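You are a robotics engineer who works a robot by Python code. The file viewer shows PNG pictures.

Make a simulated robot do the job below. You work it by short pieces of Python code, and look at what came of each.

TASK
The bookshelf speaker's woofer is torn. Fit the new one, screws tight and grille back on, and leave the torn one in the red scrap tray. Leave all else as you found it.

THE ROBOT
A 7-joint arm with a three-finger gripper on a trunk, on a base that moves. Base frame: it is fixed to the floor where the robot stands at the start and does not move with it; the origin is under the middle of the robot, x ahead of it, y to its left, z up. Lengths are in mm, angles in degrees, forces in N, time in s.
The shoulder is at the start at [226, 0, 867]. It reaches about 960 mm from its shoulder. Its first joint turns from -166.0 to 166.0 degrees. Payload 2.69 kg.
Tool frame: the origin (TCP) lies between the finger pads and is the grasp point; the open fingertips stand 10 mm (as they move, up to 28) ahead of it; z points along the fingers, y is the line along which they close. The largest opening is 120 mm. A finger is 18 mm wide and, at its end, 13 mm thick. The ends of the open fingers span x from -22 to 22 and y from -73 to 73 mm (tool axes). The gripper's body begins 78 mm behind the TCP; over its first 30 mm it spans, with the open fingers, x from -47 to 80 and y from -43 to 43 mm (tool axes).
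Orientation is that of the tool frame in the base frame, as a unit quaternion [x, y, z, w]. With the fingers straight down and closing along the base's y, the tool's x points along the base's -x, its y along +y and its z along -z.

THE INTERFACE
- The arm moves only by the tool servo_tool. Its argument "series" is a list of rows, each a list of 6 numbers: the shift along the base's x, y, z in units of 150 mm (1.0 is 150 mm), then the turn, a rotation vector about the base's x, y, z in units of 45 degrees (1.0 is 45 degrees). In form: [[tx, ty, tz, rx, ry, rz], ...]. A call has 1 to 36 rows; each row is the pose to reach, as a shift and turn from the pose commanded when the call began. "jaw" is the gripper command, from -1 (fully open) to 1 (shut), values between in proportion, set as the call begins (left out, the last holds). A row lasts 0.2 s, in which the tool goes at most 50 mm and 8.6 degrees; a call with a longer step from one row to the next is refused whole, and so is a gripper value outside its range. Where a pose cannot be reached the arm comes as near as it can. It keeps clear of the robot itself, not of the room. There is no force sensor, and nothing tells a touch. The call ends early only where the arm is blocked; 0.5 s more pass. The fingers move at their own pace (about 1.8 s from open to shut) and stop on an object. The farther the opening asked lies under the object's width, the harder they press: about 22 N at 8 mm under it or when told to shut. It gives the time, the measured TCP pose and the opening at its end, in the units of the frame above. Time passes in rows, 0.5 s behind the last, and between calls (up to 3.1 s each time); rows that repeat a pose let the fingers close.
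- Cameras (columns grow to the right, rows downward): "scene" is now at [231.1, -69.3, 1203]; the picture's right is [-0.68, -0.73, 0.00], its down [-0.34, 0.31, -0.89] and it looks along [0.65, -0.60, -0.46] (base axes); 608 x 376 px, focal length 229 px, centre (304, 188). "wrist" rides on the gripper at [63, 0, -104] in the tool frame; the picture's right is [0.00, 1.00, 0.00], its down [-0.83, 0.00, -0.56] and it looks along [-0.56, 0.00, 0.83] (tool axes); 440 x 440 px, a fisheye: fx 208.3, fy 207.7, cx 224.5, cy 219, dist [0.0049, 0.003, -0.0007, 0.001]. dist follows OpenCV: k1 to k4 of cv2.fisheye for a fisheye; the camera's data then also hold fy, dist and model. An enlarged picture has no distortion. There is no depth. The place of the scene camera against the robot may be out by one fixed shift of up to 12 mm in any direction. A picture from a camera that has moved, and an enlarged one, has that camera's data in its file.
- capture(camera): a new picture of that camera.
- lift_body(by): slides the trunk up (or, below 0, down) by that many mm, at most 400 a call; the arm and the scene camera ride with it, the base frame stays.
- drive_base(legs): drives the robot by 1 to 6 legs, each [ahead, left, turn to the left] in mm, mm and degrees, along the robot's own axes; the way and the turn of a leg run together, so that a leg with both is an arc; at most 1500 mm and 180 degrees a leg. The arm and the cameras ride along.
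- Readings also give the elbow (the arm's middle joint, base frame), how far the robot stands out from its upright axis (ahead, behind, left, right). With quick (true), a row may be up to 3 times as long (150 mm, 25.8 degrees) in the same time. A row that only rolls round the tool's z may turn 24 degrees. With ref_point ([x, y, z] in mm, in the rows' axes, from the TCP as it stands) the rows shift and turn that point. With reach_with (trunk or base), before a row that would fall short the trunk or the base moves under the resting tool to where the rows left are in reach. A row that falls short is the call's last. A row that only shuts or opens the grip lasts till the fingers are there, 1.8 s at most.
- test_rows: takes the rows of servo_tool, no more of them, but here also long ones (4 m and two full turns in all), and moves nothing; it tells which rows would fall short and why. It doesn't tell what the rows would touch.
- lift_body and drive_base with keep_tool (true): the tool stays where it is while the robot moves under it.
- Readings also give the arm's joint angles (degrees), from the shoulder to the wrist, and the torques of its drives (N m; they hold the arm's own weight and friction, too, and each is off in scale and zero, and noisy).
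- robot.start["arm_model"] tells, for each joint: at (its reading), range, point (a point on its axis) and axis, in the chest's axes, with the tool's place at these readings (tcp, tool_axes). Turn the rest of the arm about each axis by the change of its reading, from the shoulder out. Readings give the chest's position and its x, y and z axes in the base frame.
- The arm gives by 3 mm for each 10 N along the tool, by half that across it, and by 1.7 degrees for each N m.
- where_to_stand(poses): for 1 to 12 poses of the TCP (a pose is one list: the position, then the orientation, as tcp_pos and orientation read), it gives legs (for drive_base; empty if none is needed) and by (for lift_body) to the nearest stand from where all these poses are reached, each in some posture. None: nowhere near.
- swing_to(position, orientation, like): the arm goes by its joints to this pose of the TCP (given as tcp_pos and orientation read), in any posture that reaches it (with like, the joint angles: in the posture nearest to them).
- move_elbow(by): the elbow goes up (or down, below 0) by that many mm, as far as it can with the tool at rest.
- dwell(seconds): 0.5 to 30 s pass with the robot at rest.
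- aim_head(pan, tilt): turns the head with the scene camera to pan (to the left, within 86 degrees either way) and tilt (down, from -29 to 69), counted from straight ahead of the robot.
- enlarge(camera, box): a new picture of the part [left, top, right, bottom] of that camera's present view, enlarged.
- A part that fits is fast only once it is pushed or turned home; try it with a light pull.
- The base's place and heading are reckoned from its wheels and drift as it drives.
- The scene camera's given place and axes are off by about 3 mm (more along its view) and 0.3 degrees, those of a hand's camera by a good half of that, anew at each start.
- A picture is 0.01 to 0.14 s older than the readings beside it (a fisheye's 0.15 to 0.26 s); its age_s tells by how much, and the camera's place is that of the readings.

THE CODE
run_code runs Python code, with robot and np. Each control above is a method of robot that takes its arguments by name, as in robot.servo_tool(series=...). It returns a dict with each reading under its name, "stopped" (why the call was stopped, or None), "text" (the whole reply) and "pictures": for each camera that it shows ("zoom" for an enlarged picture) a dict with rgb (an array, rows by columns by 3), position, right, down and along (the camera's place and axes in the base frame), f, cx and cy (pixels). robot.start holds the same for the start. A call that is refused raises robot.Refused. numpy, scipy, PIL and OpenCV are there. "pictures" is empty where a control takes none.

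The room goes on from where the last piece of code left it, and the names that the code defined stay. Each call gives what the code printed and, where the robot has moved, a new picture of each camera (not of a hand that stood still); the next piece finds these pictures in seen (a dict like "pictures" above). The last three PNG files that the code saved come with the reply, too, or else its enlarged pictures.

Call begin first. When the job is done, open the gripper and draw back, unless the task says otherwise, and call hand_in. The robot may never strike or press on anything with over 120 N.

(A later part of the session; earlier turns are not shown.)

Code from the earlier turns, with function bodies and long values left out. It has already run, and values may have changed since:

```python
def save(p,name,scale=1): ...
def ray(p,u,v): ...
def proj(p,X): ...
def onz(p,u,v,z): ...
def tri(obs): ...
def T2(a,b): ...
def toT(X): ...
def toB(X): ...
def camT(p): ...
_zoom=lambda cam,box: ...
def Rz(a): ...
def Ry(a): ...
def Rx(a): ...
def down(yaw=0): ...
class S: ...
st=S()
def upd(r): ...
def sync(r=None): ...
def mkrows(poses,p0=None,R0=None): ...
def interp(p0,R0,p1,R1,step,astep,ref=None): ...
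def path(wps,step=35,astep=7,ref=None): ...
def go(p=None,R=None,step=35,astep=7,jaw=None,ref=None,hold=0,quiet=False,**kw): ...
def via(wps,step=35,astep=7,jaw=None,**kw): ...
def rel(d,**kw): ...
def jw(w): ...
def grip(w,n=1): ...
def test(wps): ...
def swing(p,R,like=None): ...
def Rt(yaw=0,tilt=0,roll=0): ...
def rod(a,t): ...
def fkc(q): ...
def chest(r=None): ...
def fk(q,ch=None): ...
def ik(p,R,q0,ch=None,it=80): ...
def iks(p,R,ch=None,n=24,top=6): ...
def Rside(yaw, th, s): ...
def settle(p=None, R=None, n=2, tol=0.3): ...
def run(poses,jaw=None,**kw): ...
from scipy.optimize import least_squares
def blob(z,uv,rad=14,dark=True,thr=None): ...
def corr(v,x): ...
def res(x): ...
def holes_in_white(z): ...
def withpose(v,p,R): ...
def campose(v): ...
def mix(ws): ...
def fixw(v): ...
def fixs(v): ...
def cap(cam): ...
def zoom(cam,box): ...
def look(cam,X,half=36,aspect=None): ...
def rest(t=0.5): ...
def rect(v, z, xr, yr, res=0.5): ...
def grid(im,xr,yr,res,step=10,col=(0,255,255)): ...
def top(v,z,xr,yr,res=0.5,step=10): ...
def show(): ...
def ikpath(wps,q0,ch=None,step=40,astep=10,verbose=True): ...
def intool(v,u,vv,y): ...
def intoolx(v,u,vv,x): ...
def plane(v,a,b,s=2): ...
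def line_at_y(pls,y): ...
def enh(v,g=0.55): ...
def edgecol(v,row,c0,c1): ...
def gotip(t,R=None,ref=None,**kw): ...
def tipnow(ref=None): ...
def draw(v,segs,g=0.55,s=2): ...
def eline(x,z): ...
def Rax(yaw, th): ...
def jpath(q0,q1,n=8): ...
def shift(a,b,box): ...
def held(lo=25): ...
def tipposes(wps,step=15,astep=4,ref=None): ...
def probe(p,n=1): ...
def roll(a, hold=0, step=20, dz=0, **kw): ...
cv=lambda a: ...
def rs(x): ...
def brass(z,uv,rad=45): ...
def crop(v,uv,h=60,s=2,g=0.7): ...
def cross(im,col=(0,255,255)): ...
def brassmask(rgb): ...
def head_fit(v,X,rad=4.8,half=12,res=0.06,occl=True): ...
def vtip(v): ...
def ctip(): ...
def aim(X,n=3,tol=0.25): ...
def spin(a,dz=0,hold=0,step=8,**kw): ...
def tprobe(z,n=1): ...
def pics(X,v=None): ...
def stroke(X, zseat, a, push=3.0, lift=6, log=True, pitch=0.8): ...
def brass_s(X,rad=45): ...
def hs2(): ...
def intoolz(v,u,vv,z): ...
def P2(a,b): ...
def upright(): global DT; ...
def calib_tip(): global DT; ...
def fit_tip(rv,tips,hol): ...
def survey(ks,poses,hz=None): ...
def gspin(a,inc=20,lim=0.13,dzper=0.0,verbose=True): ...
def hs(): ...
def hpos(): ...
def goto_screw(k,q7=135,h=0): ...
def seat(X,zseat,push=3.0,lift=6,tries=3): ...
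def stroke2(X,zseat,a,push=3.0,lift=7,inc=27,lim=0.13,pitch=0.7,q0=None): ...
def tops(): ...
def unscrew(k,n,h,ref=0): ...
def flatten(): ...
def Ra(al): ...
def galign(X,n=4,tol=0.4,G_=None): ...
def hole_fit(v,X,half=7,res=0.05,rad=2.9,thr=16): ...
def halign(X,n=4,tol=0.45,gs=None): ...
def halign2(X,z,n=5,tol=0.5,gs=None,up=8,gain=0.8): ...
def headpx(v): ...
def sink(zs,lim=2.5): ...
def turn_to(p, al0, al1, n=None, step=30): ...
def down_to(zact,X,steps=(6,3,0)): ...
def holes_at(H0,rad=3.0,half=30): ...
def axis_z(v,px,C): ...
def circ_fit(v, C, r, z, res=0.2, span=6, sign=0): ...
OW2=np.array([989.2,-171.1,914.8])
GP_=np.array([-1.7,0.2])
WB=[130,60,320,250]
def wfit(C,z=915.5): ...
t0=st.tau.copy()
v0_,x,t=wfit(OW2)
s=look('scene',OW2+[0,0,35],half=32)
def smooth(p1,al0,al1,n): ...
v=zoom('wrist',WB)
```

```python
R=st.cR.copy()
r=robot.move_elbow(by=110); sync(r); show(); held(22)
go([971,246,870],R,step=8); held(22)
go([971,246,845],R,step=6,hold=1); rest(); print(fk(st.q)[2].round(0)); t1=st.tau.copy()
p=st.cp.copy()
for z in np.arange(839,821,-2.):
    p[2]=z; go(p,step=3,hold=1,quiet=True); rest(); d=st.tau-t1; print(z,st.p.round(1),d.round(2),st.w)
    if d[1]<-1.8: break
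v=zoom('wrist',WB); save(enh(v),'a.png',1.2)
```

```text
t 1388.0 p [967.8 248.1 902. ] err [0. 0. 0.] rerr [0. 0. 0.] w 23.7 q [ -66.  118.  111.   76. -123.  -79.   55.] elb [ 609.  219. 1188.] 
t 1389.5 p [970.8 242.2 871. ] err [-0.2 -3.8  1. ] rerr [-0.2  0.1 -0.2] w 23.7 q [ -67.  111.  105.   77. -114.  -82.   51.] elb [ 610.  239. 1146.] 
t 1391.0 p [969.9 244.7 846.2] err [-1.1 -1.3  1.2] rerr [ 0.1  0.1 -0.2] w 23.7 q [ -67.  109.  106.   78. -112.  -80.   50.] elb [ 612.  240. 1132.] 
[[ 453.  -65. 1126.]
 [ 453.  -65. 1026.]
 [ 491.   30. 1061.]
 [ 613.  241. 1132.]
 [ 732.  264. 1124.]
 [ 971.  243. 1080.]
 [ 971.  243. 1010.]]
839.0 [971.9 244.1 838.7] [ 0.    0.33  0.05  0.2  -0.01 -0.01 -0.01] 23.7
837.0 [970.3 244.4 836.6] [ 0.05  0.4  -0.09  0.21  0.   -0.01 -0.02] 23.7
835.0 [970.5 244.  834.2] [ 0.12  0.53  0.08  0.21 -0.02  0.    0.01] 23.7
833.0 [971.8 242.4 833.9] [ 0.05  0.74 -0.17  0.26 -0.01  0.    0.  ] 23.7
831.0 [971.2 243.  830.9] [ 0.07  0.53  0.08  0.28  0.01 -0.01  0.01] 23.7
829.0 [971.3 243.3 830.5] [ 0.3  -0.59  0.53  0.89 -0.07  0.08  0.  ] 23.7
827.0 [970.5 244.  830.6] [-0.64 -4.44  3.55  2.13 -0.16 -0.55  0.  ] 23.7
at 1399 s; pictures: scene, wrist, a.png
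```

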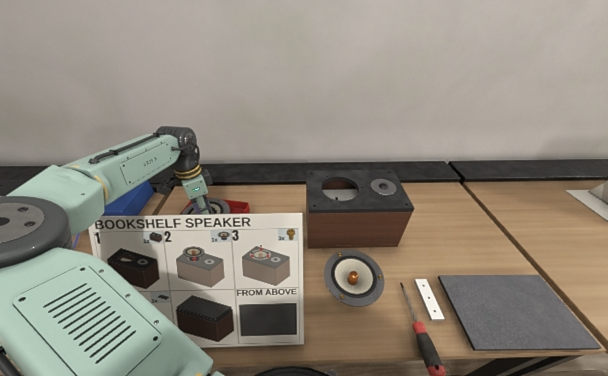

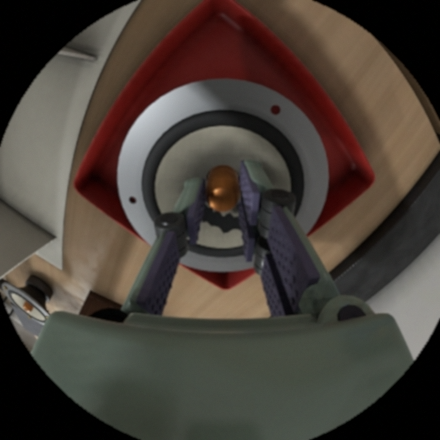

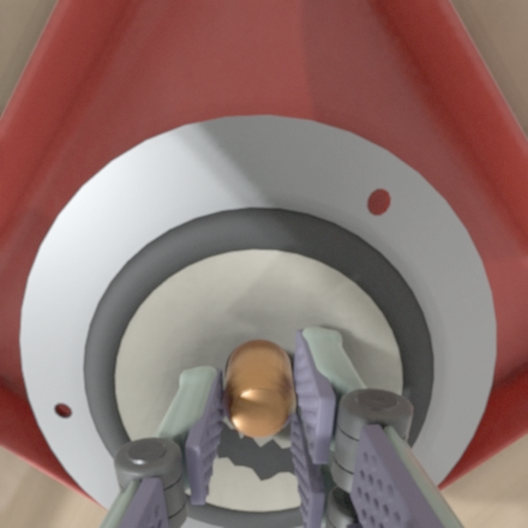

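```python
rel([0,0,1.7],step=2,hold=1); print(st.tau-t1)
grip(30,4); rest(); print(st.tau-t1)
rel([0,0,20],step=5,quiet=True); rel([0,0,60],step=15,hold=1); rest()
v=cap('wrist'); save(enh(v),'a.png',1.5)
```

```text
t 1399.9 p [970.4 244.  830.6] err [-0.6 -2.   1.9] rerr [ 0.2 -0.1 -0.1] w 23.7 q [ -67.  107.  106.   78. -110.  -79.   50.] elb [ 615.  245. 1123.] 
[ 0.98 -4.08  2.35  2.11 -0.52 -0.36 -0.02]
t 1401.1 p [970.4 242.4 830.6] err [-0.6 -3.6  1.9] rerr [ 0.2 -0.1 -0.1] w 29.9 q [ -67.  107.  106.   78. -110.  -79.   50.] elb [ 615.  243. 1121.] 
[ 0.06 -2.99  2.02  1.22  0.02  0.01  0.  ]
t 1404.1 p [971.9 244.2 909.2] err [ 0.9 -1.8  0.5] rerr [ 0.3 -0.2 -0.1] w 29.9 q [ -68.  110.   98.   75. -111.  -88.   51.] elb [ 607.  240. 1146.]
at 1405 s; pictures: scene, wrist, a.png
```

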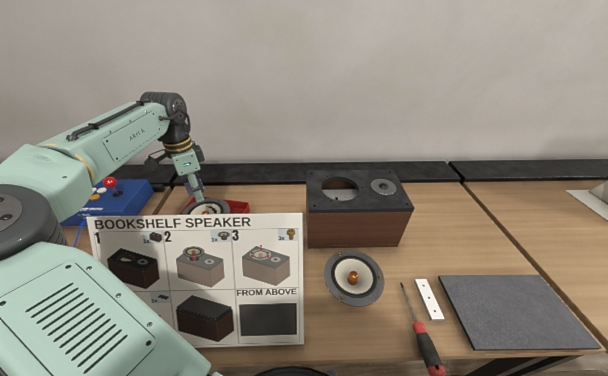

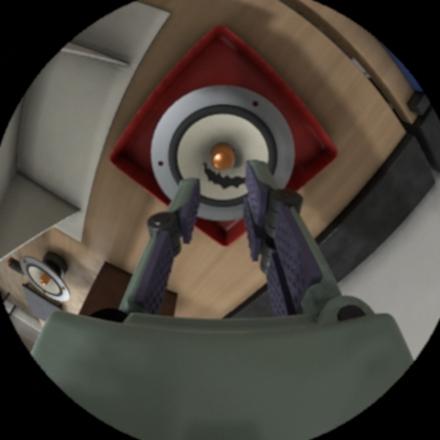

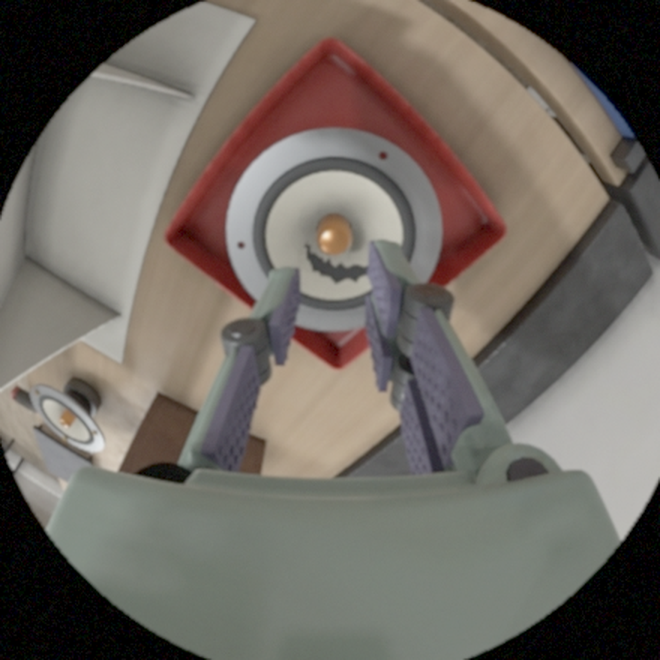

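```python
go([972,246,1030],step=30,jaw=jw(70))
turn_to([1030,-171,1010],125,180); rest()
v=look('wrist',[989,-171,860],half=70); save(enh(v,0.5),'a.png',1.6)
s=zoom('scene',[150,205,310,355]); save(s,'b.png',1.5)
```

```text
t 1406.1 p [ 971.7  240.8 1032.4] err [-0.3 -5.2  2.4] rerr [ 0.1 -0.1 -0.1] w 70.0 q [ -64.  116.   89.   64. -113. -101.   54.] elb [ 620.  215. 1184.] 
t 1409.5 p [1031.3 -176.  1010.3] err [ 1.3 -5.   0.3] rerr [ 0.5 -0.1 -0.4] w 70.0 q [ -26.  114.   89.   70. -113.  -99.  -45.] elb [ 760.   53. 1174.]
at 1410 s; pictures: scene, wrist, a.png, b.png
```

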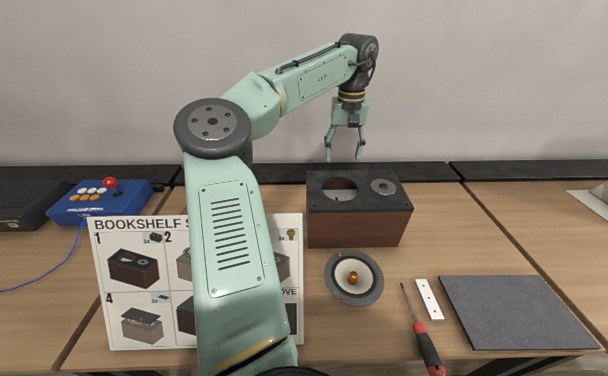

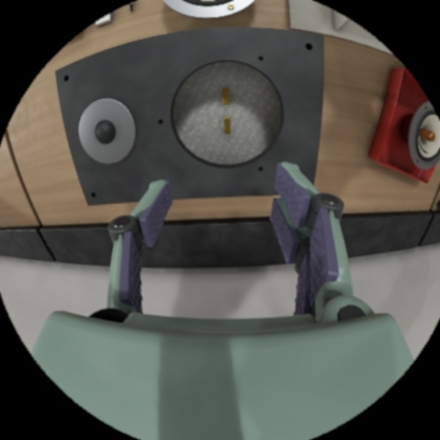

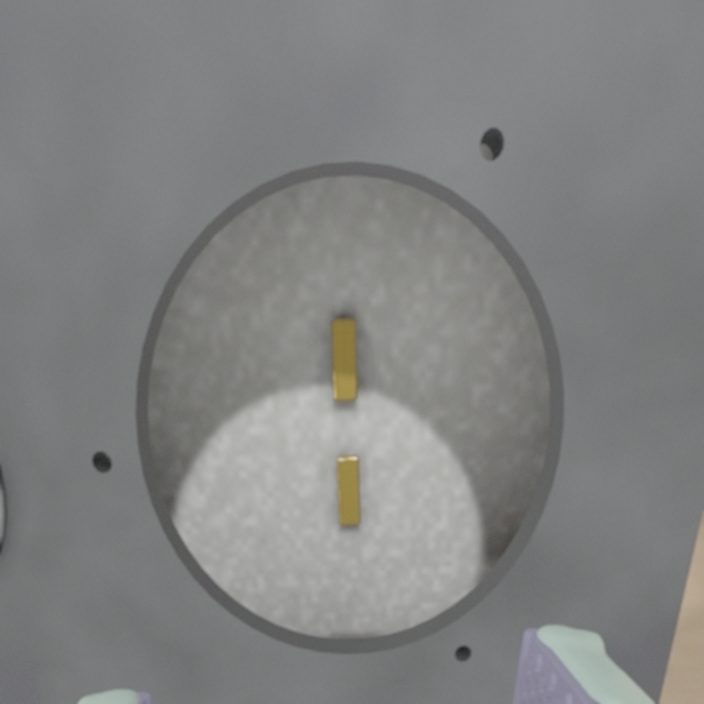

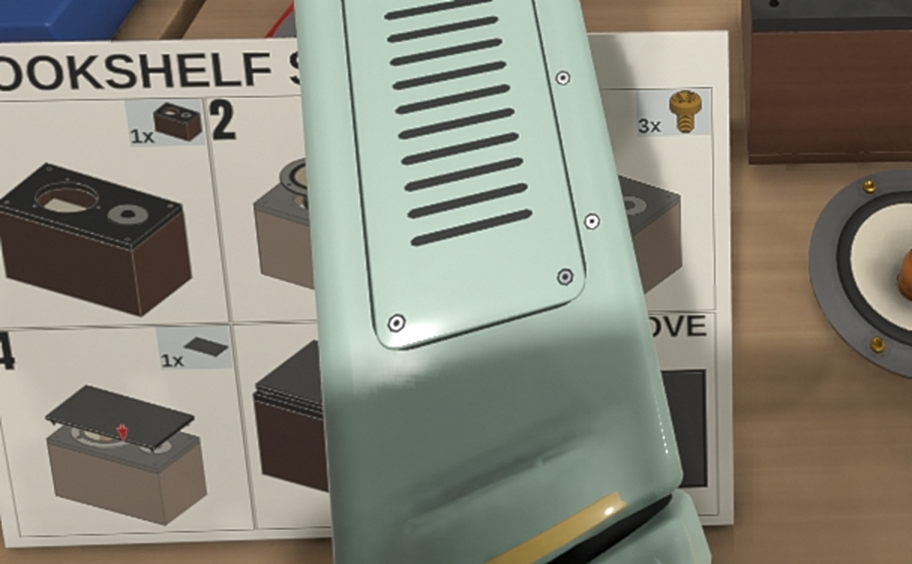

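```python
go([1010,50,1030],step=35)
r=robot.drive_base(legs=[[-2,-220,0]]); sync(r); show(); print(r['stopped'],chest()[0],r['robot x, y, heading'])
go([1030,-168,975],Ra(180),hold=1,jaw=jw(100)); rest()
v=look('wrist',[989,-168,910],half=100)
save(top(v,910,(900,1080),(-260,-80),0.25,10),'a.png')
```

```text
t 1411.8 p [1010.3   48.1 1032. ] err [ 0.3 -1.9  2. ] rerr [-0.1 -0.1 -0.5] w 70.0 q [ -51.  115.   84.   74. -113. -101.  -25.] elb [ 679.  168. 1180.] 
t 1414.2 p [1010.5 -167.  1032. ] err [0. 0. 0.] rerr [0. 0. 0.] w 70.0 q [ -51.  115.   85.   74. -113. -101.  -25.] elb [ 683.  -46. 1182.] 
None [ 353.41 -280.11 1028.3 ] [97.0, -350.9, -22.8]
t 1415.1 p [1031.3 -169.7  976.2] err [ 1.3 -1.7  1.2] rerr [-0.  -0.   0.1] w 100.0 q [ -50.  110.   88.   75. -109.  -97.  -26.] elb [ 695.  -45. 1153.]
at 1416 s; pictures: scene, wrist, a.png
```

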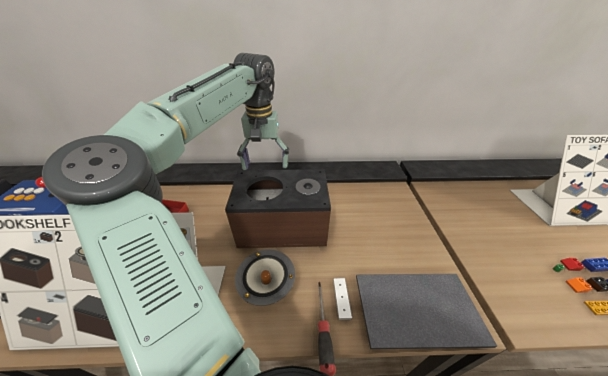

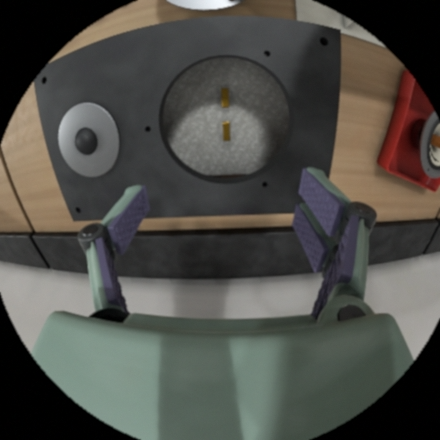

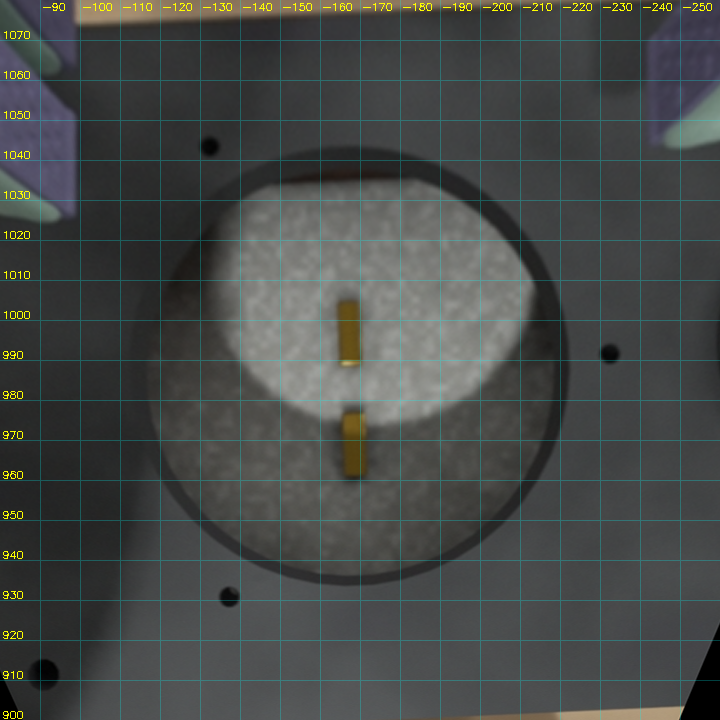

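```python
BH0=np.array([[991.5,-232.5,910],[931,-137.3,910],[1043.3,-132.4,910]])
SK0=np.array([[911.5,-91,910],[921,-355,910],[1073,-350,910],[1063,-85,910]])
print(np.round(proj(cap('wrist'),SK0)))
save(top(cap('wrist'),910,(880,1110),(-390,-60),0.4,20),'b.png')
B1,i1=holes_at(BH0,rad=2.5,half=22); print(B1.round(2),st.p)
save(i1,'a.png')
```

```text
[[324.  41.]
 [ 35.  83.]
 [ 69. 213.]
 [309. 204.]]
[[ 991.65 -232.3   910.  ]
 [ 930.95 -137.25  910.  ]
 [1043.6  -132.2   910.  ]] [1031.32 -169.74  976.5 ]
at 1416 s; pictures: b.png, a.png
```

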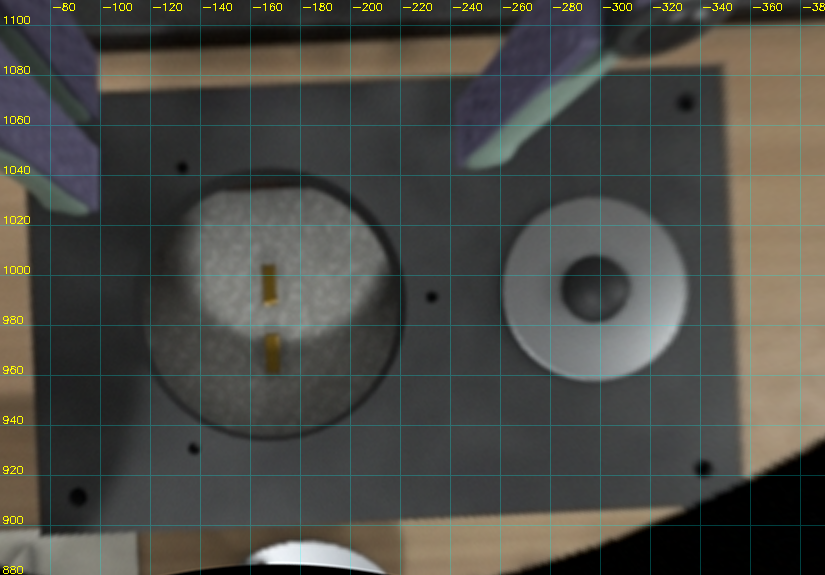

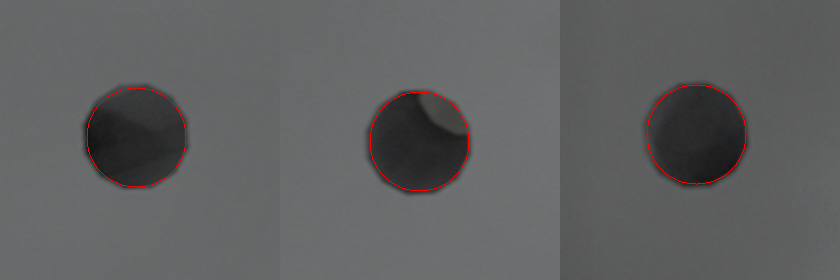

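```python
BH=B1.copy(); BC=BH.mean(0); print(BC)
SK=np.array([[911.5,-91,910],[922.5,-341,910],[1069,-334,910],[1058,-85,910]])
R=Ra(180); tgt=BC-R@np.r_[GP_,0]; tgt[2]=975
go(tgt,R,hold=1,jaw=jw(24)); grip(24,3); tgt[2]=946; go(tgt,R,step=8,hold=1); rest()
def marks(P,rad,half=22):
    out=[];ims=[];vs=[]
    for h in P:
        v=look('wrist',h,half=half); c,im=hole_fit(v,h,rad=rad,half=8,res=0.06); out.append(c); ims.append(im); vs.append(v)
    return np.array(out),np.hstack(ims),vs
Bm,i1,vs1=marks(BH,2.6); Sm,i2,vs2=marks(SK,3.8)
print(Bm.round(2)); print(Sm.round(2)); print(vs1[0]['tp'])
save(i1,'a.png'); save(i2,'b.png')
```

```text
[ 988.73 -167.25  910.  ]
t 1416.6 p [ 986.3 -170.1  975.3] err [-0.7 -2.7  0.3] rerr [-0.2 -0.  -0. ] w 32.6 q [ -57.  111.   85.   86. -111.  -96.  -30.] elb [ 657.  -17. 1158.] 
t 1417.3 p [ 986.5 -170.2  975.1] err [-0.6 -2.7  0.1] rerr [-0.2  0.1 -0. ] w 24.1 q [ -57.  111.   85.   86. -111.  -96.  -30.] elb [ 657.  -17. 1158.] 
t 1418.5 p [ 986.2 -168.5  946. ] err [-0.8 -1.1  0. ] rerr [-0.2 -0.  -0. ] w 24.1 q [ -58.  110.   87.   88. -110.  -93.  -31.] elb [ 662.  -13. 1149.] 
[[ 991.31 -231.14  910.  ]
 [ 931.03 -136.39  910.  ]
 [1043.68 -136.44  910.  ]]
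[[ 911.64  -90.08  910.  ]
 [ 922.52 -339.66  910.  ]
 [1068.84 -332.42  910.  ]
 [1054.24  -81.2   910.  ]]
[ 986.05 -167.9   945.82]
at 1419 s; pictures: scene, wrist, a.png, b.png
```

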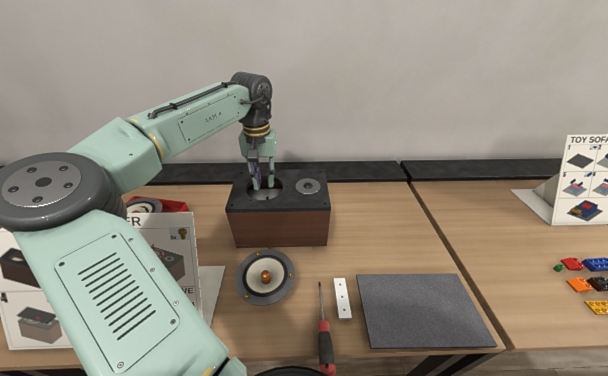

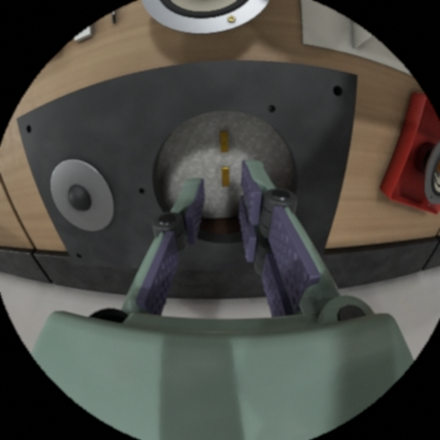

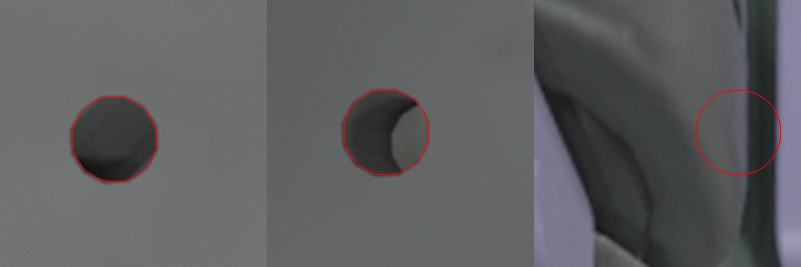

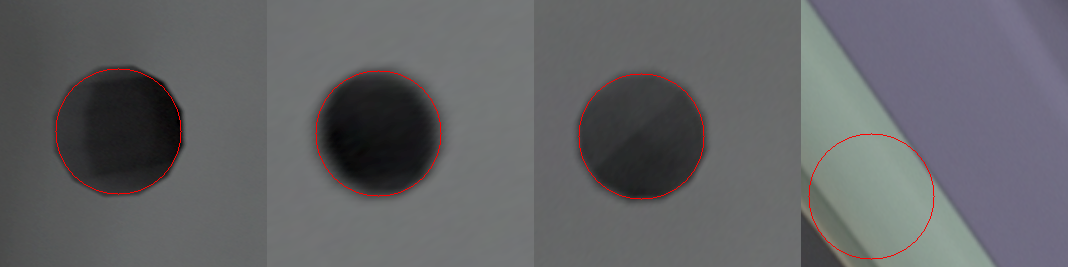

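```python
LM=Sm[:3].copy(); BHr=np.array([Bm[0],Bm[1],[1043.4,-131.2,910]]); BCr=BHr.mean(0); print(BCr)
p=st.cp.copy(); p[2]=990; go(p,step=15,jaw=jw(30),quiet=True)
NW=np.array([774.5,-189.0,807]); R=Ra(174); tgt=NW-R@np.r_[GP_,0]; tgt[2]=990
go(tgt,R,step=30); tgt[2]=875; go(tgt,step=20,hold=1); rest()
v,x,t=wfit(NW,807.7); NW[:2]=x[:2]
tgt=NW-R@np.r_[GP_,0]; tgt[2]=852; go(tgt,step=8,hold=1); rest()
for i in range(3):
    v,x,t=wfit(NW,807.7); e=t[:2]-GP_
    if np.linalg.norm(e)<0.7: break
    d=v['tR']@np.r_[e,0]; rel([0.8*d[0],0.8*d[1],-1],step=3,hold=1,quiet=True); rest()
s=look('scene',NW,half=26)
save(enh(v),'a.png',1.5); save(enh(s),'b.png',1.5)
```

```text
[ 988.58 -166.24  910.  ]
t 1422.1 p [ 772.9 -188.6  990.5] err [0.1 0.5 0.5] rerr [ 0.1 -0.2  0.2] w 29.6 q [ -84.  108.   64.  127. -120.  -98.  -42.] elb [ 513.   54. 1158.] 
t 1424.2 p [ 773.1 -190.5  876. ] err [ 0.3 -1.5  1. ] rerr [0.1 0.  0.2] w 29.6 q [ -84.  102.   79.  134. -106.  -89.  -45.] elb [ 516.   68. 1110.] 
   centre [ 773.9  -188.92   46.14] 92 in tool [-0.64  0.81 68.41] tp [ 773.2 -189.8  876.1]
t 1425.8 p [ 775.1 -190.   852.1] err [ 3.  -1.   0.1] rerr [0.1 0.  0.2] w 29.6 q [ -84.  100.   83.  135. -102.  -88.  -45.] elb [ 523.   66. 1096.] 
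   centre [ 773.97 -188.72   45.83] 91 in tool [ 0.75  0.68 44.14] tp [ 774.6 -189.5  851.8]
   centre [ 773.35 -189.84   45.93] 88 in tool [-1.46 -0.08 42.41] tp [ 771.9 -189.6  850.1]
at 1427 s; pictures: scene, wrist, a.png, b.png
```

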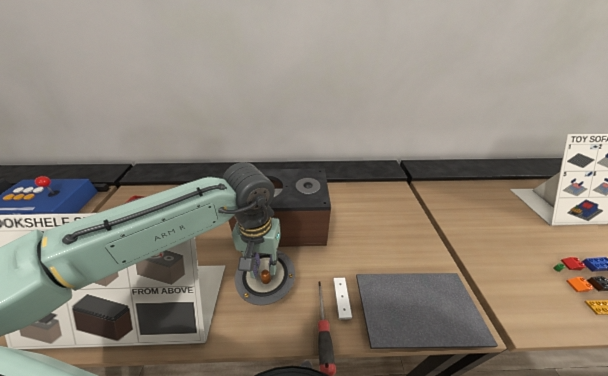

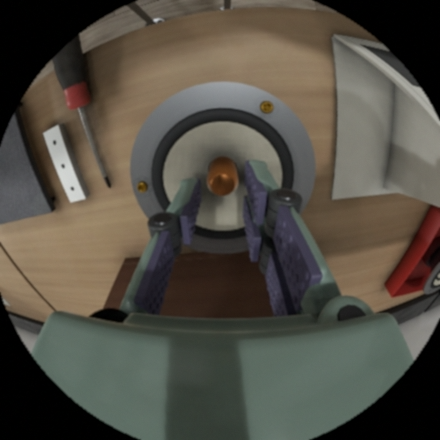

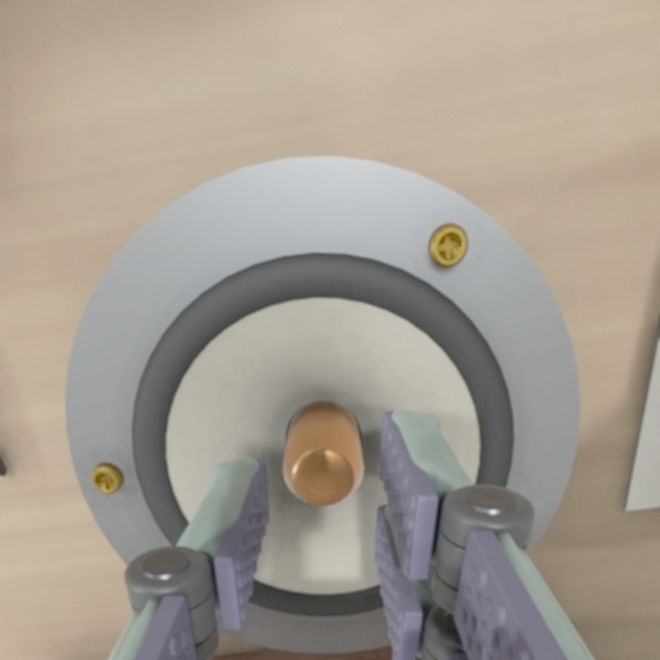

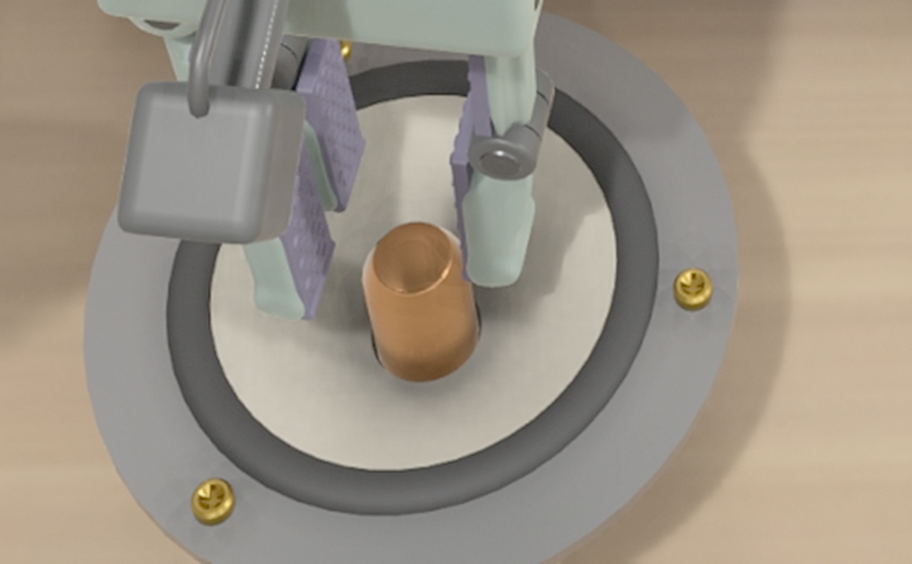

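```python
def wh(C,z):
    v,x,t=wfit(C,z); h=t[2]+(45.95/x[2]-1)*(104+t[2]); k=45.95/x[2]
    tx=63+(t[0]-63)*k; ty=t[1]*k
    print('     h %.2f  xy %.2f %.2f'%(h,tx,ty),st.tau[1:6]); return v,h,np.array([tx,ty])
p=st.cp.copy()
for z in [840,834,831]:
    p[2]=z; go(p,step=3,hold=1,quiet=True); rest(); v,h,xy=wh(NW,807.7)
    d=v['tR']@np.r_[xy-GP_,0]; p[:2]+=0.5*d[:2]
p[2]-=0.85*(h-20.0); go(p,step=1.5,hold=1); rest(); v,h,xy=wh(NW,807.7)
save(np.hstack([enh(v),enh(v0_)]),'a.png',1.5)
```

```text
centre [ 774.07 -189.36   45.81] 86 in tool [-2.72  0.06 31.84] tp [ 771.4 -189.2  839.5]
     h 32.27  xy -2.93 0.06 [13.7  -7.69 -1.42 -0.01  0.  ]
   centre [ 774.2  -189.52   45.95] 86 in tool [-1.19 -0.37 25.91] tp [ 773.1 -189.1  833.6]
     h 25.90  xy -1.19 -0.37 [13.57 -7.54 -1.09 -0.02 -0.01]
   centre [ 773.84 -188.57   46.27] 84 in tool [-2.42  0.49 23.76] tp [ 771.4 -188.9  831.5]
     h 22.87  xy -1.96 0.49 [13.69 -7.65 -1.57 -0.01 -0.04]
t 1432.5 p [ 773.  -189.   829.4] err [ 2.2 -0.3  0.8] rerr [0.1 0.  0.2] w 29.6 q [-84.  99.  87. 136. -99. -86. -46.] elb [ 520.   71. 1084.] 
   centre [ 774.33 -188.83   46.02] 83 in tool [-2.13  0.06 20.6 ] tp [ 772.2 -188.7  828.3]
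     h 20.40  xy -2.03 0.06 [13.4  -7.68 -1.2  -0.04 -0.02]
at 1433 s; pictures: scene, wrist, a.png
```

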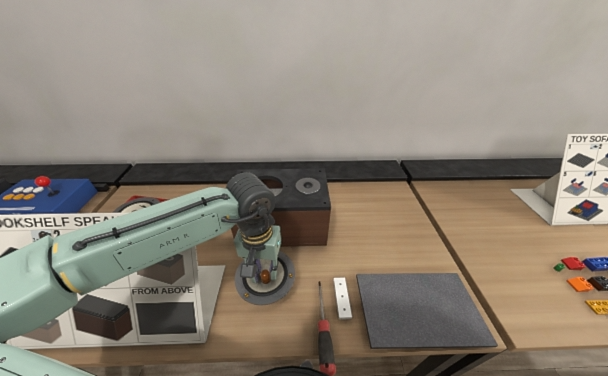

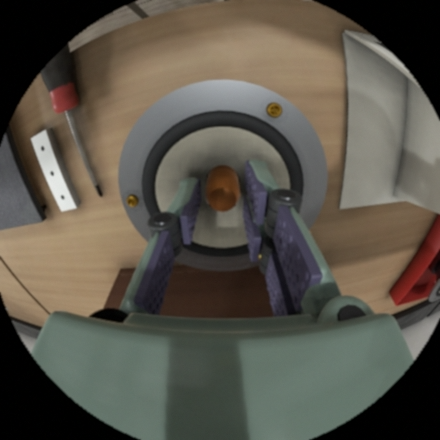

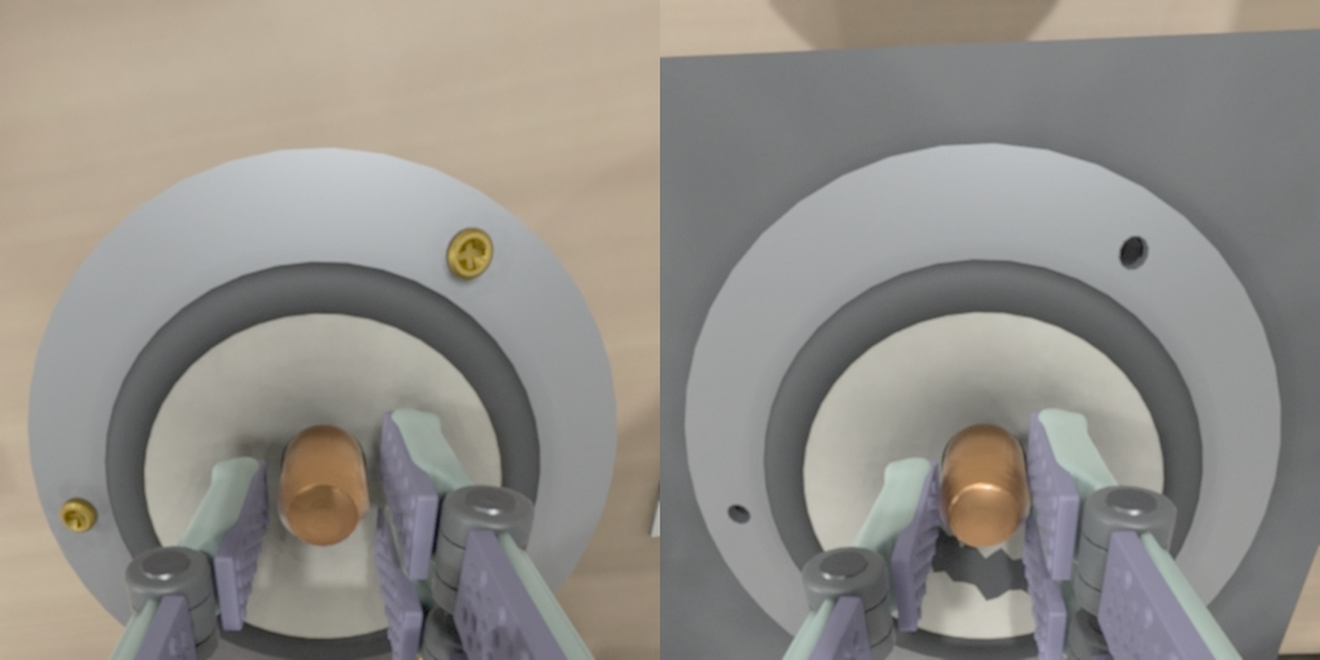

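```python
rel([0,0,-0.5],step=1,hold=1,quiet=True); rest(); v,h,xy=wh(NW,807.7); assert h>18.8
t0=st.tau.copy(); grip(0,6); rest(); vn0,h,xy=wh(NW,807.7)
for dz in [2,3,3]:
    rel([0,0,dz],step=1,hold=1,quiet=True); rest(); print(st.cp.round(1),st.p.round(1),(st.tau-t0).round(2),st.w)
v=zoom('wrist',WB)
save(np.hstack([enh(vn0),enh(v)]),'a.png',1.5)
```

```text
centre [ 774.35 -188.82   46.02] 84 in tool [-2.11  0.04 20.6 ] tp [ 772.3 -188.7  828.3]
     h 20.40  xy -2.00 0.04 [13.53 -7.66 -1.17 -0.03 -0.03]
t 1435.8 p [ 771.9 -189.6  826.7] err [ 1.2 -1.  -1.4] rerr [0.1 0.  0.2] w 23.8 q [-84.  99.  87. 136. -99. -86. -46.] elb [ 520.   71. 1084.] 
   centre [ 774.05 -189.42   45.84] 81 in tool [-1.82  0.25 19.24] tp [ 772.2 -189.5  826.9]
     h 19.55  xy -1.98 0.25 [13.67 -7.95 -1.55  0.13 -0.14]
[ 770.7 -188.6  830.1] [ 772.  -189.6  826.7] [ 0.09  0.68 -1.66 -0.57  0.07  0.07  0.01] 23.8
[ 770.7 -188.6  833.1] [ 771.1 -188.2  829. ] [-0.11  0.71 -1.92 -0.54  0.01  0.02  0.01] 23.8
[ 770.7 -188.6  836.1] [ 772.8 -189.8  834.5] [ 0.    0.39 -1.88 -0.55  0.03  0.03 -0.01] 23.8
at 1440 s; pictures: scene, wrist, a.png
```

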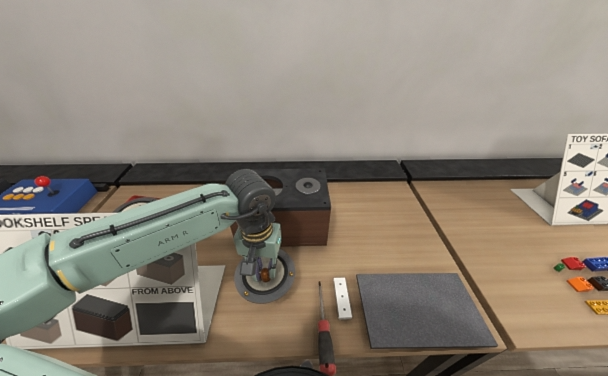

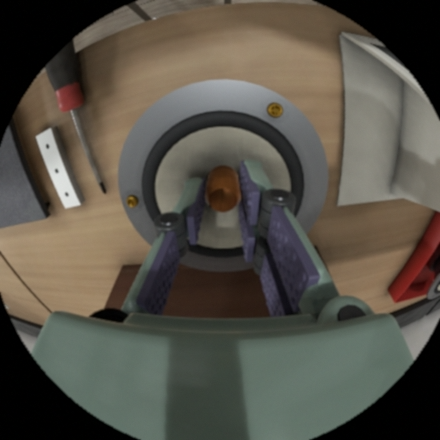

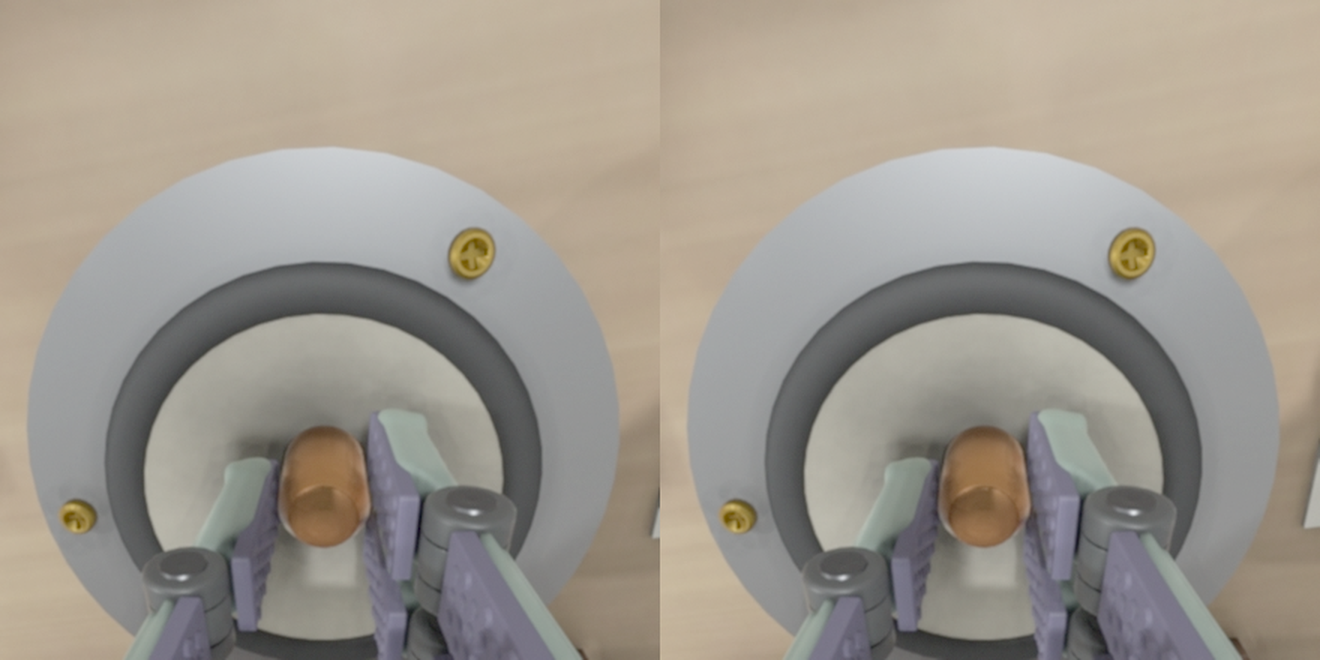

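```python
def inhand():
    v=zoom('wrist',WB); zr=(v['tp']+v['tR']@[0,0,19.55])[2]; C=v['tp']+v['tR']@[-2,0.25,19.55]
    x,n=circ_fit(v,C,46.0,zr,span=5,sign=-1); t=v['tR'].T@(np.r_[x[:2],zr]-v['tp']); print('  rim in tool',t.round(2),'r %.2f'%x[2])
    out=[]
    for a in [-92.6+180-180,152.6-180+180]:
        pass
    al=np.degrees(np.arctan2(v['tR'][1,0],v['tR'][0,0]))
    ims=[]
    for ph in [-93.9-174,146.1-174]:
        a=np.radians(ph+al); P=np.r_[x[:2]+65*np.array([np.cos(a),np.sin(a)]),zr+1.2]
        vv=look('wrist',P,half=24); vv={k:y for k,y in vv.items() if k!='tp'}; c,im=head_fit(vv,P,rad=4.6); ims.append(im)
        tt=v['tR'].T@(c-v['tp']); d=c[:2]-x[:2]; print('  screw in tool',tt.round(2),'R %.2f phase-al %.2f'%(np.linalg.norm(d),(np.degrees(np.arctan2(d[1],d[0]))-al)%120))
    return v,np.hstack(ims)
v,im=inhand(); save(im,'a.png')
al0=174
smooth([771,-189,1025],174,174,20); held(22)
R=Ra(180.5); tgt=BCr-R@np.r_[-2.0,0.25,0]; tgt[2]=1025
smooth(tgt,174,180.5,22); show(); held(22); rest()
v,im=inhand()
s=look('scene',BCr+[0,0,40],half=34); save(enh(s),'b.png',1.5)
```

```text
rim in tool [-1.92  0.23 19.55] r 45.92
  screw in tool [ -5.07 -64.48  18.26] R 64.78 phase-al 92.79
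  screw in tool [55.1  30.   18.52] R 64.32 phase-al 92.43
t 1449.8 p [ 986.  -166.3 1024.7] err [-0.6  0.2 -0.3] rerr [-0.1 -0.2 -0.2] w 23.8 q [ -56.  112.   80.   82. -111. -102.  -30.] elb [ 667.  -24. 1171.] 
  rim in tool [-2.07  0.24 19.56] r 46.05
  screw in tool [ -5.19 -64.6   18.5 ] R 64.91 phase-al 92.75
  screw in tool [55.17 29.86 18.01] R 64.47 phase-al 92.64
at 1450 s; pictures: scene, wrist, a.png, b.png
```

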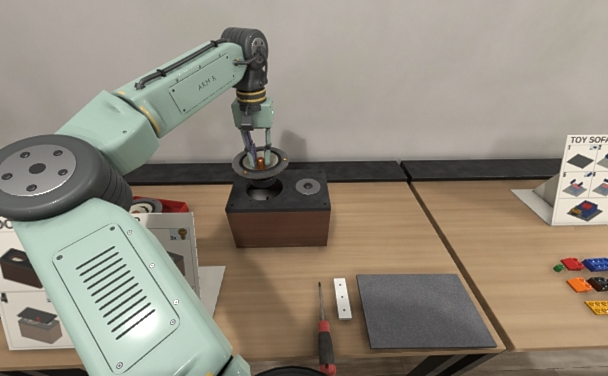

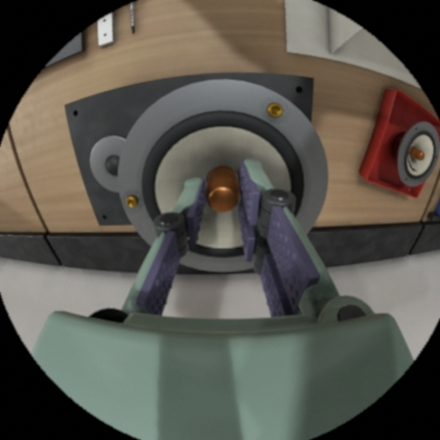

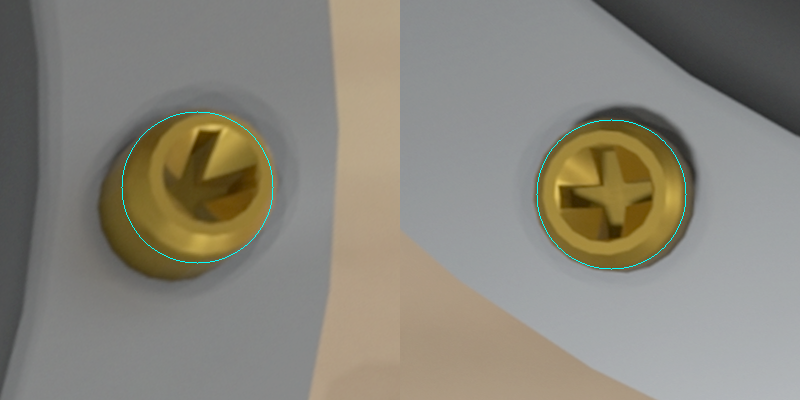

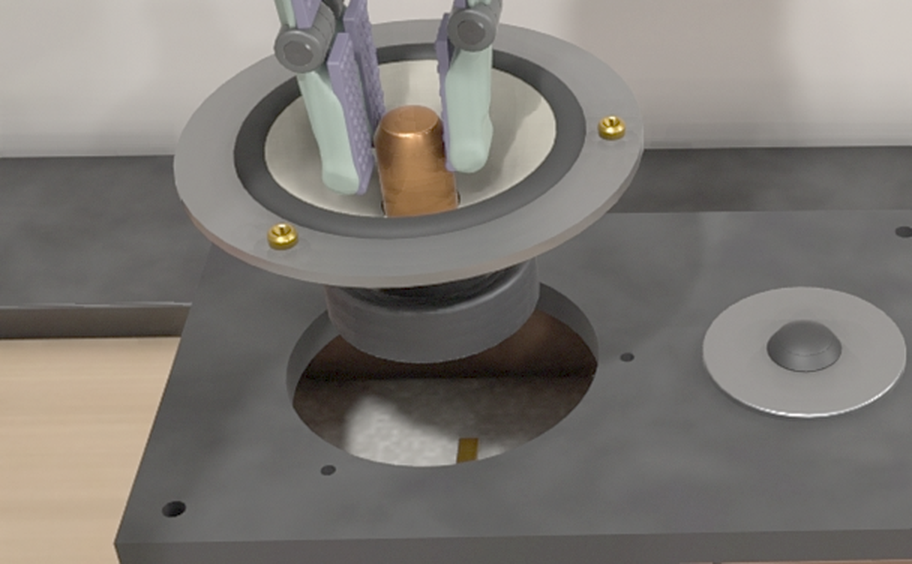

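```python
WC=np.array([-2.0,0.24,19.55]); PH=92.4
def locate(verbose=True):
    S_,im,vs=marks(LM,3.8); v=vs[0]; cam=np.array(v['position']); tp=v['tp']; tR=v['tR']
    rays=[(S_[i]-vs[i]['position']) for i in range(3)]
    def res(x):
        Rq=Rz(x[3]); c=tp+Rq@(cam-tp)+x[:3]; out=[]
        for i in range(3):
            d=Rq@rays[i]; P=c+d*(910-c[2])/d[2]; out+=list(P[:2]-LM[i][:2])
        return np.r_[out,0.05*x[2]]
    f=least_squares(res,np.zeros(4)); x=f.x
    tp2=tp+x[:3]; R2=Rz(x[3])@tR
    C=tp2+R2@WC; al=np.degrees(np.arctan2(R2[1,0],R2[0,0])); dph=(al+PH-32.5+60)%120-60
    if verbose: print('  corr',x.round(2),'res %.2f'%np.abs(f.fun).max(),'| centre off',(C-BCr)[:2].round(2),'flange z %.1f'%(C[2]-0.7),'phase off %.2f'%dph,'tilt',R2[:2,2].round(4))
    return (C-BCr)[:2],C[2]-0.7,dph,im
p=st.cp.copy(); p[2]=975; smooth(p,180.5,180.5,14); rest(); e,z,dph,im=locate()
al=180.5-dph; p[:2]-=e; p[2]=955; smooth(p,180.5,al,8); rest(); e,z,dph,im=locate(); show()
s=look('scene',BCr+[0,0,15],half=28); save(enh(s),'b.png',1.5); save(im,'a.png')
```

```text
corr [-0.15 -0.29 -0.28 -0.11] res 0.04 | centre off [-0.13 -0.51] flange z 953.2 phase off 0.14 tilt [ 0. -0.]
  corr [ 0.41  0.92 -0.76 -0.04] res 0.04 | centre off [-0.77  1.32] flange z 933.8 phase off 0.15 tilt [ 0. -0.]
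t 1456.5 p [ 985.3 -166.2  955.3] err [-1.4 -0.2  0.3] rerr [-0.1 -0.2 -0. ] w 23.8 q [ -58.  107.   84.   88. -107.  -96.  -32.] elb [ 661.   -6. 1138.]
at 1457 s; pictures: scene, wrist, b.png, a.png
```

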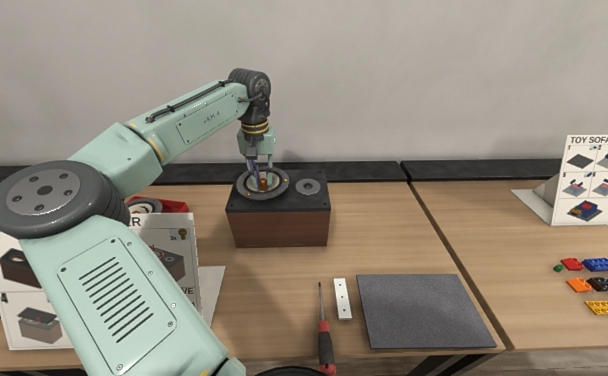

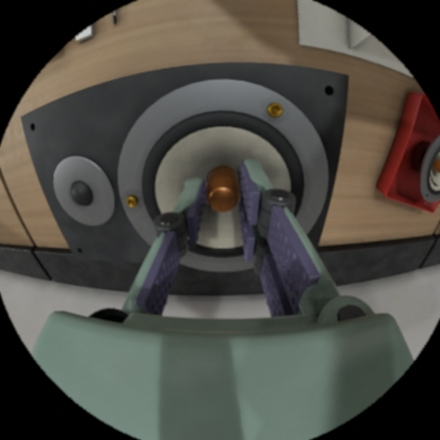

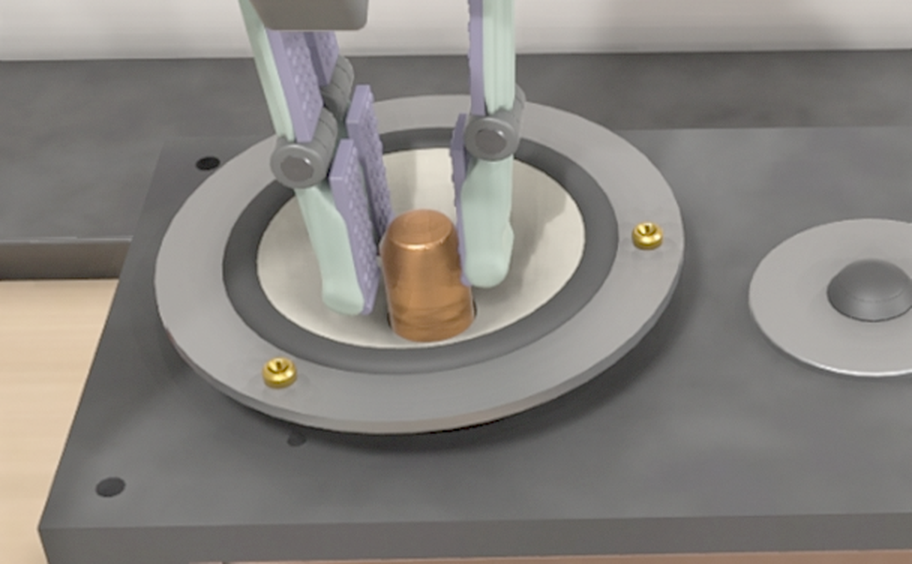

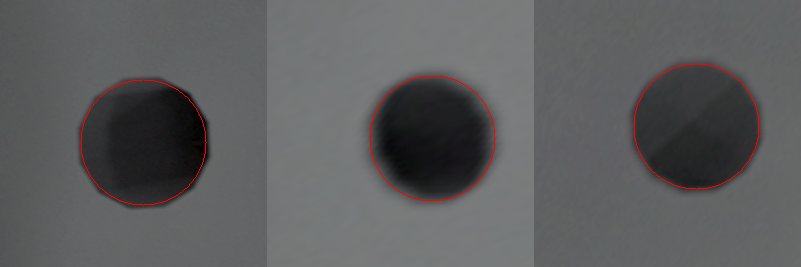

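```python
p=st.cp.copy()
for zf in [928,924.5,922.3]:
    p[:2]-=0.7*e; p[2]-=(z-zf); go(p,Ra(al),step=2,hold=1,quiet=True); rest(); e,z,dph,im=locate(); print(st.tau)
v,im=inhand(); t1=st.tau.copy()
s=look('scene',BCr+[0,0,8],half=24); save(enh(s),'b.png',1.5)
```

```text
corr [ 0.12 -0.03  0.16 -0.1 ] res 0.04 | centre off [ 0.18 -1.21] flange z 928.0 phase off 0.15 tilt [ 0. -0.]
[  0.31  22.92 -11.64  -2.93   0.01   0.01   0.01]
  corr [ 0.57  0.02 -0.75 -0.02] res 0.08 | centre off [ 0.21 -1.18] flange z 925.1 phase off 0.14 tilt [ 0. -0.]
[  0.4   22.76 -11.63  -2.88   0.     0.01   0.  ]
  corr [-0.64 -0.28  0.15 -0.07] res 0.07 | centre off [-0.32  1.17] flange z 922.0 phase off 0.15 tilt [ 0. -0.]
[  0.67  22.84 -11.62  -2.93  -0.01  -0.01  -0.01]
  rim in tool [-2.09  0.25 19.56] r 46.07
  screw in tool [ -5.16 -64.55  18.45] R 64.87 phase-al 92.70
  screw in tool [55.17 29.87 18.05] R 64.48 phase-al 92.65
at 1460 s; pictures: scene, wrist, b.png
```

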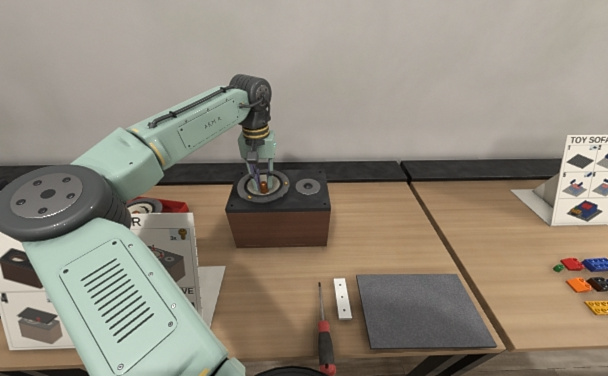

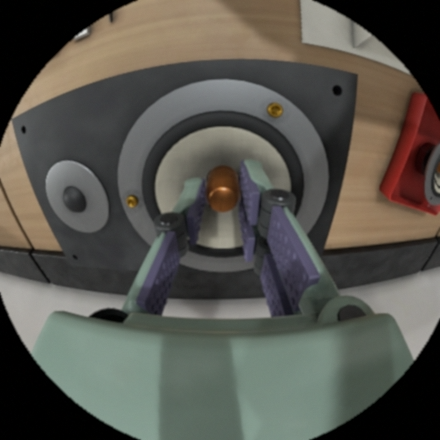

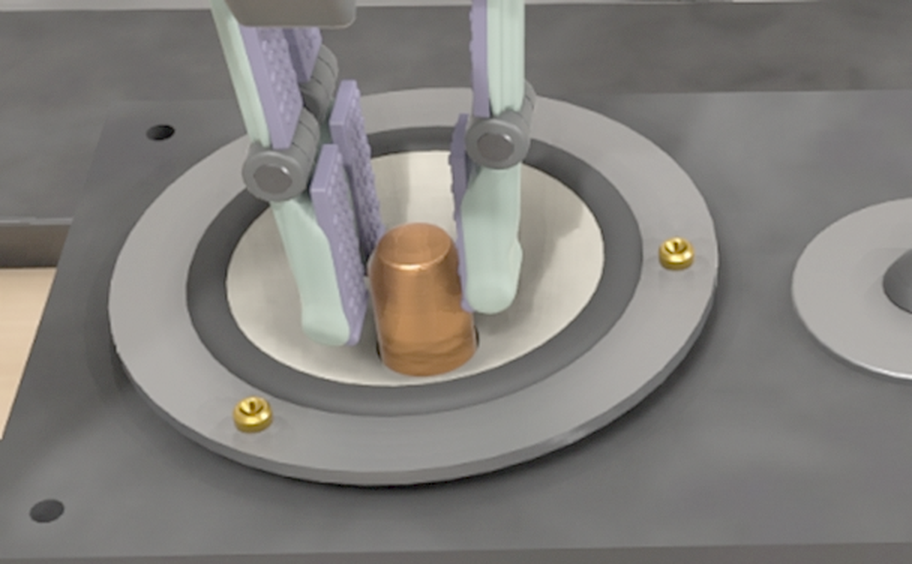

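```python
for i in range(8):
    p[:2]-=0.45*e; p[2]-=0.6*(z-921.3)
    go(p+[0,0,5],Ra(al),step=3,quiet=True); go(p,step=1.5,hold=1,quiet=True); rest(); e,z,dph,im=locate()
    if np.linalg.norm(e)<0.5: break
print(p)
```

```text
corr [-1.25  0.28 -0.45 -0.04] res 0.03 | centre off [0.38 0.82] flange z 921.0 phase off 0.15 tilt [ 0.01 -0.  ]
  corr [-0.53  0.1  -0.64 -0.06] res 0.05 | centre off [ 0.46 -0.08] flange z 922.1 phase off 0.14 tilt [ 0.01 -0.  ]
[ 986.96 -166.15  942.63]
at 1465 s; pictures: scene, wrist, 2439_zoom.png, 2441_zoom.png, 2443_zoom.png
```

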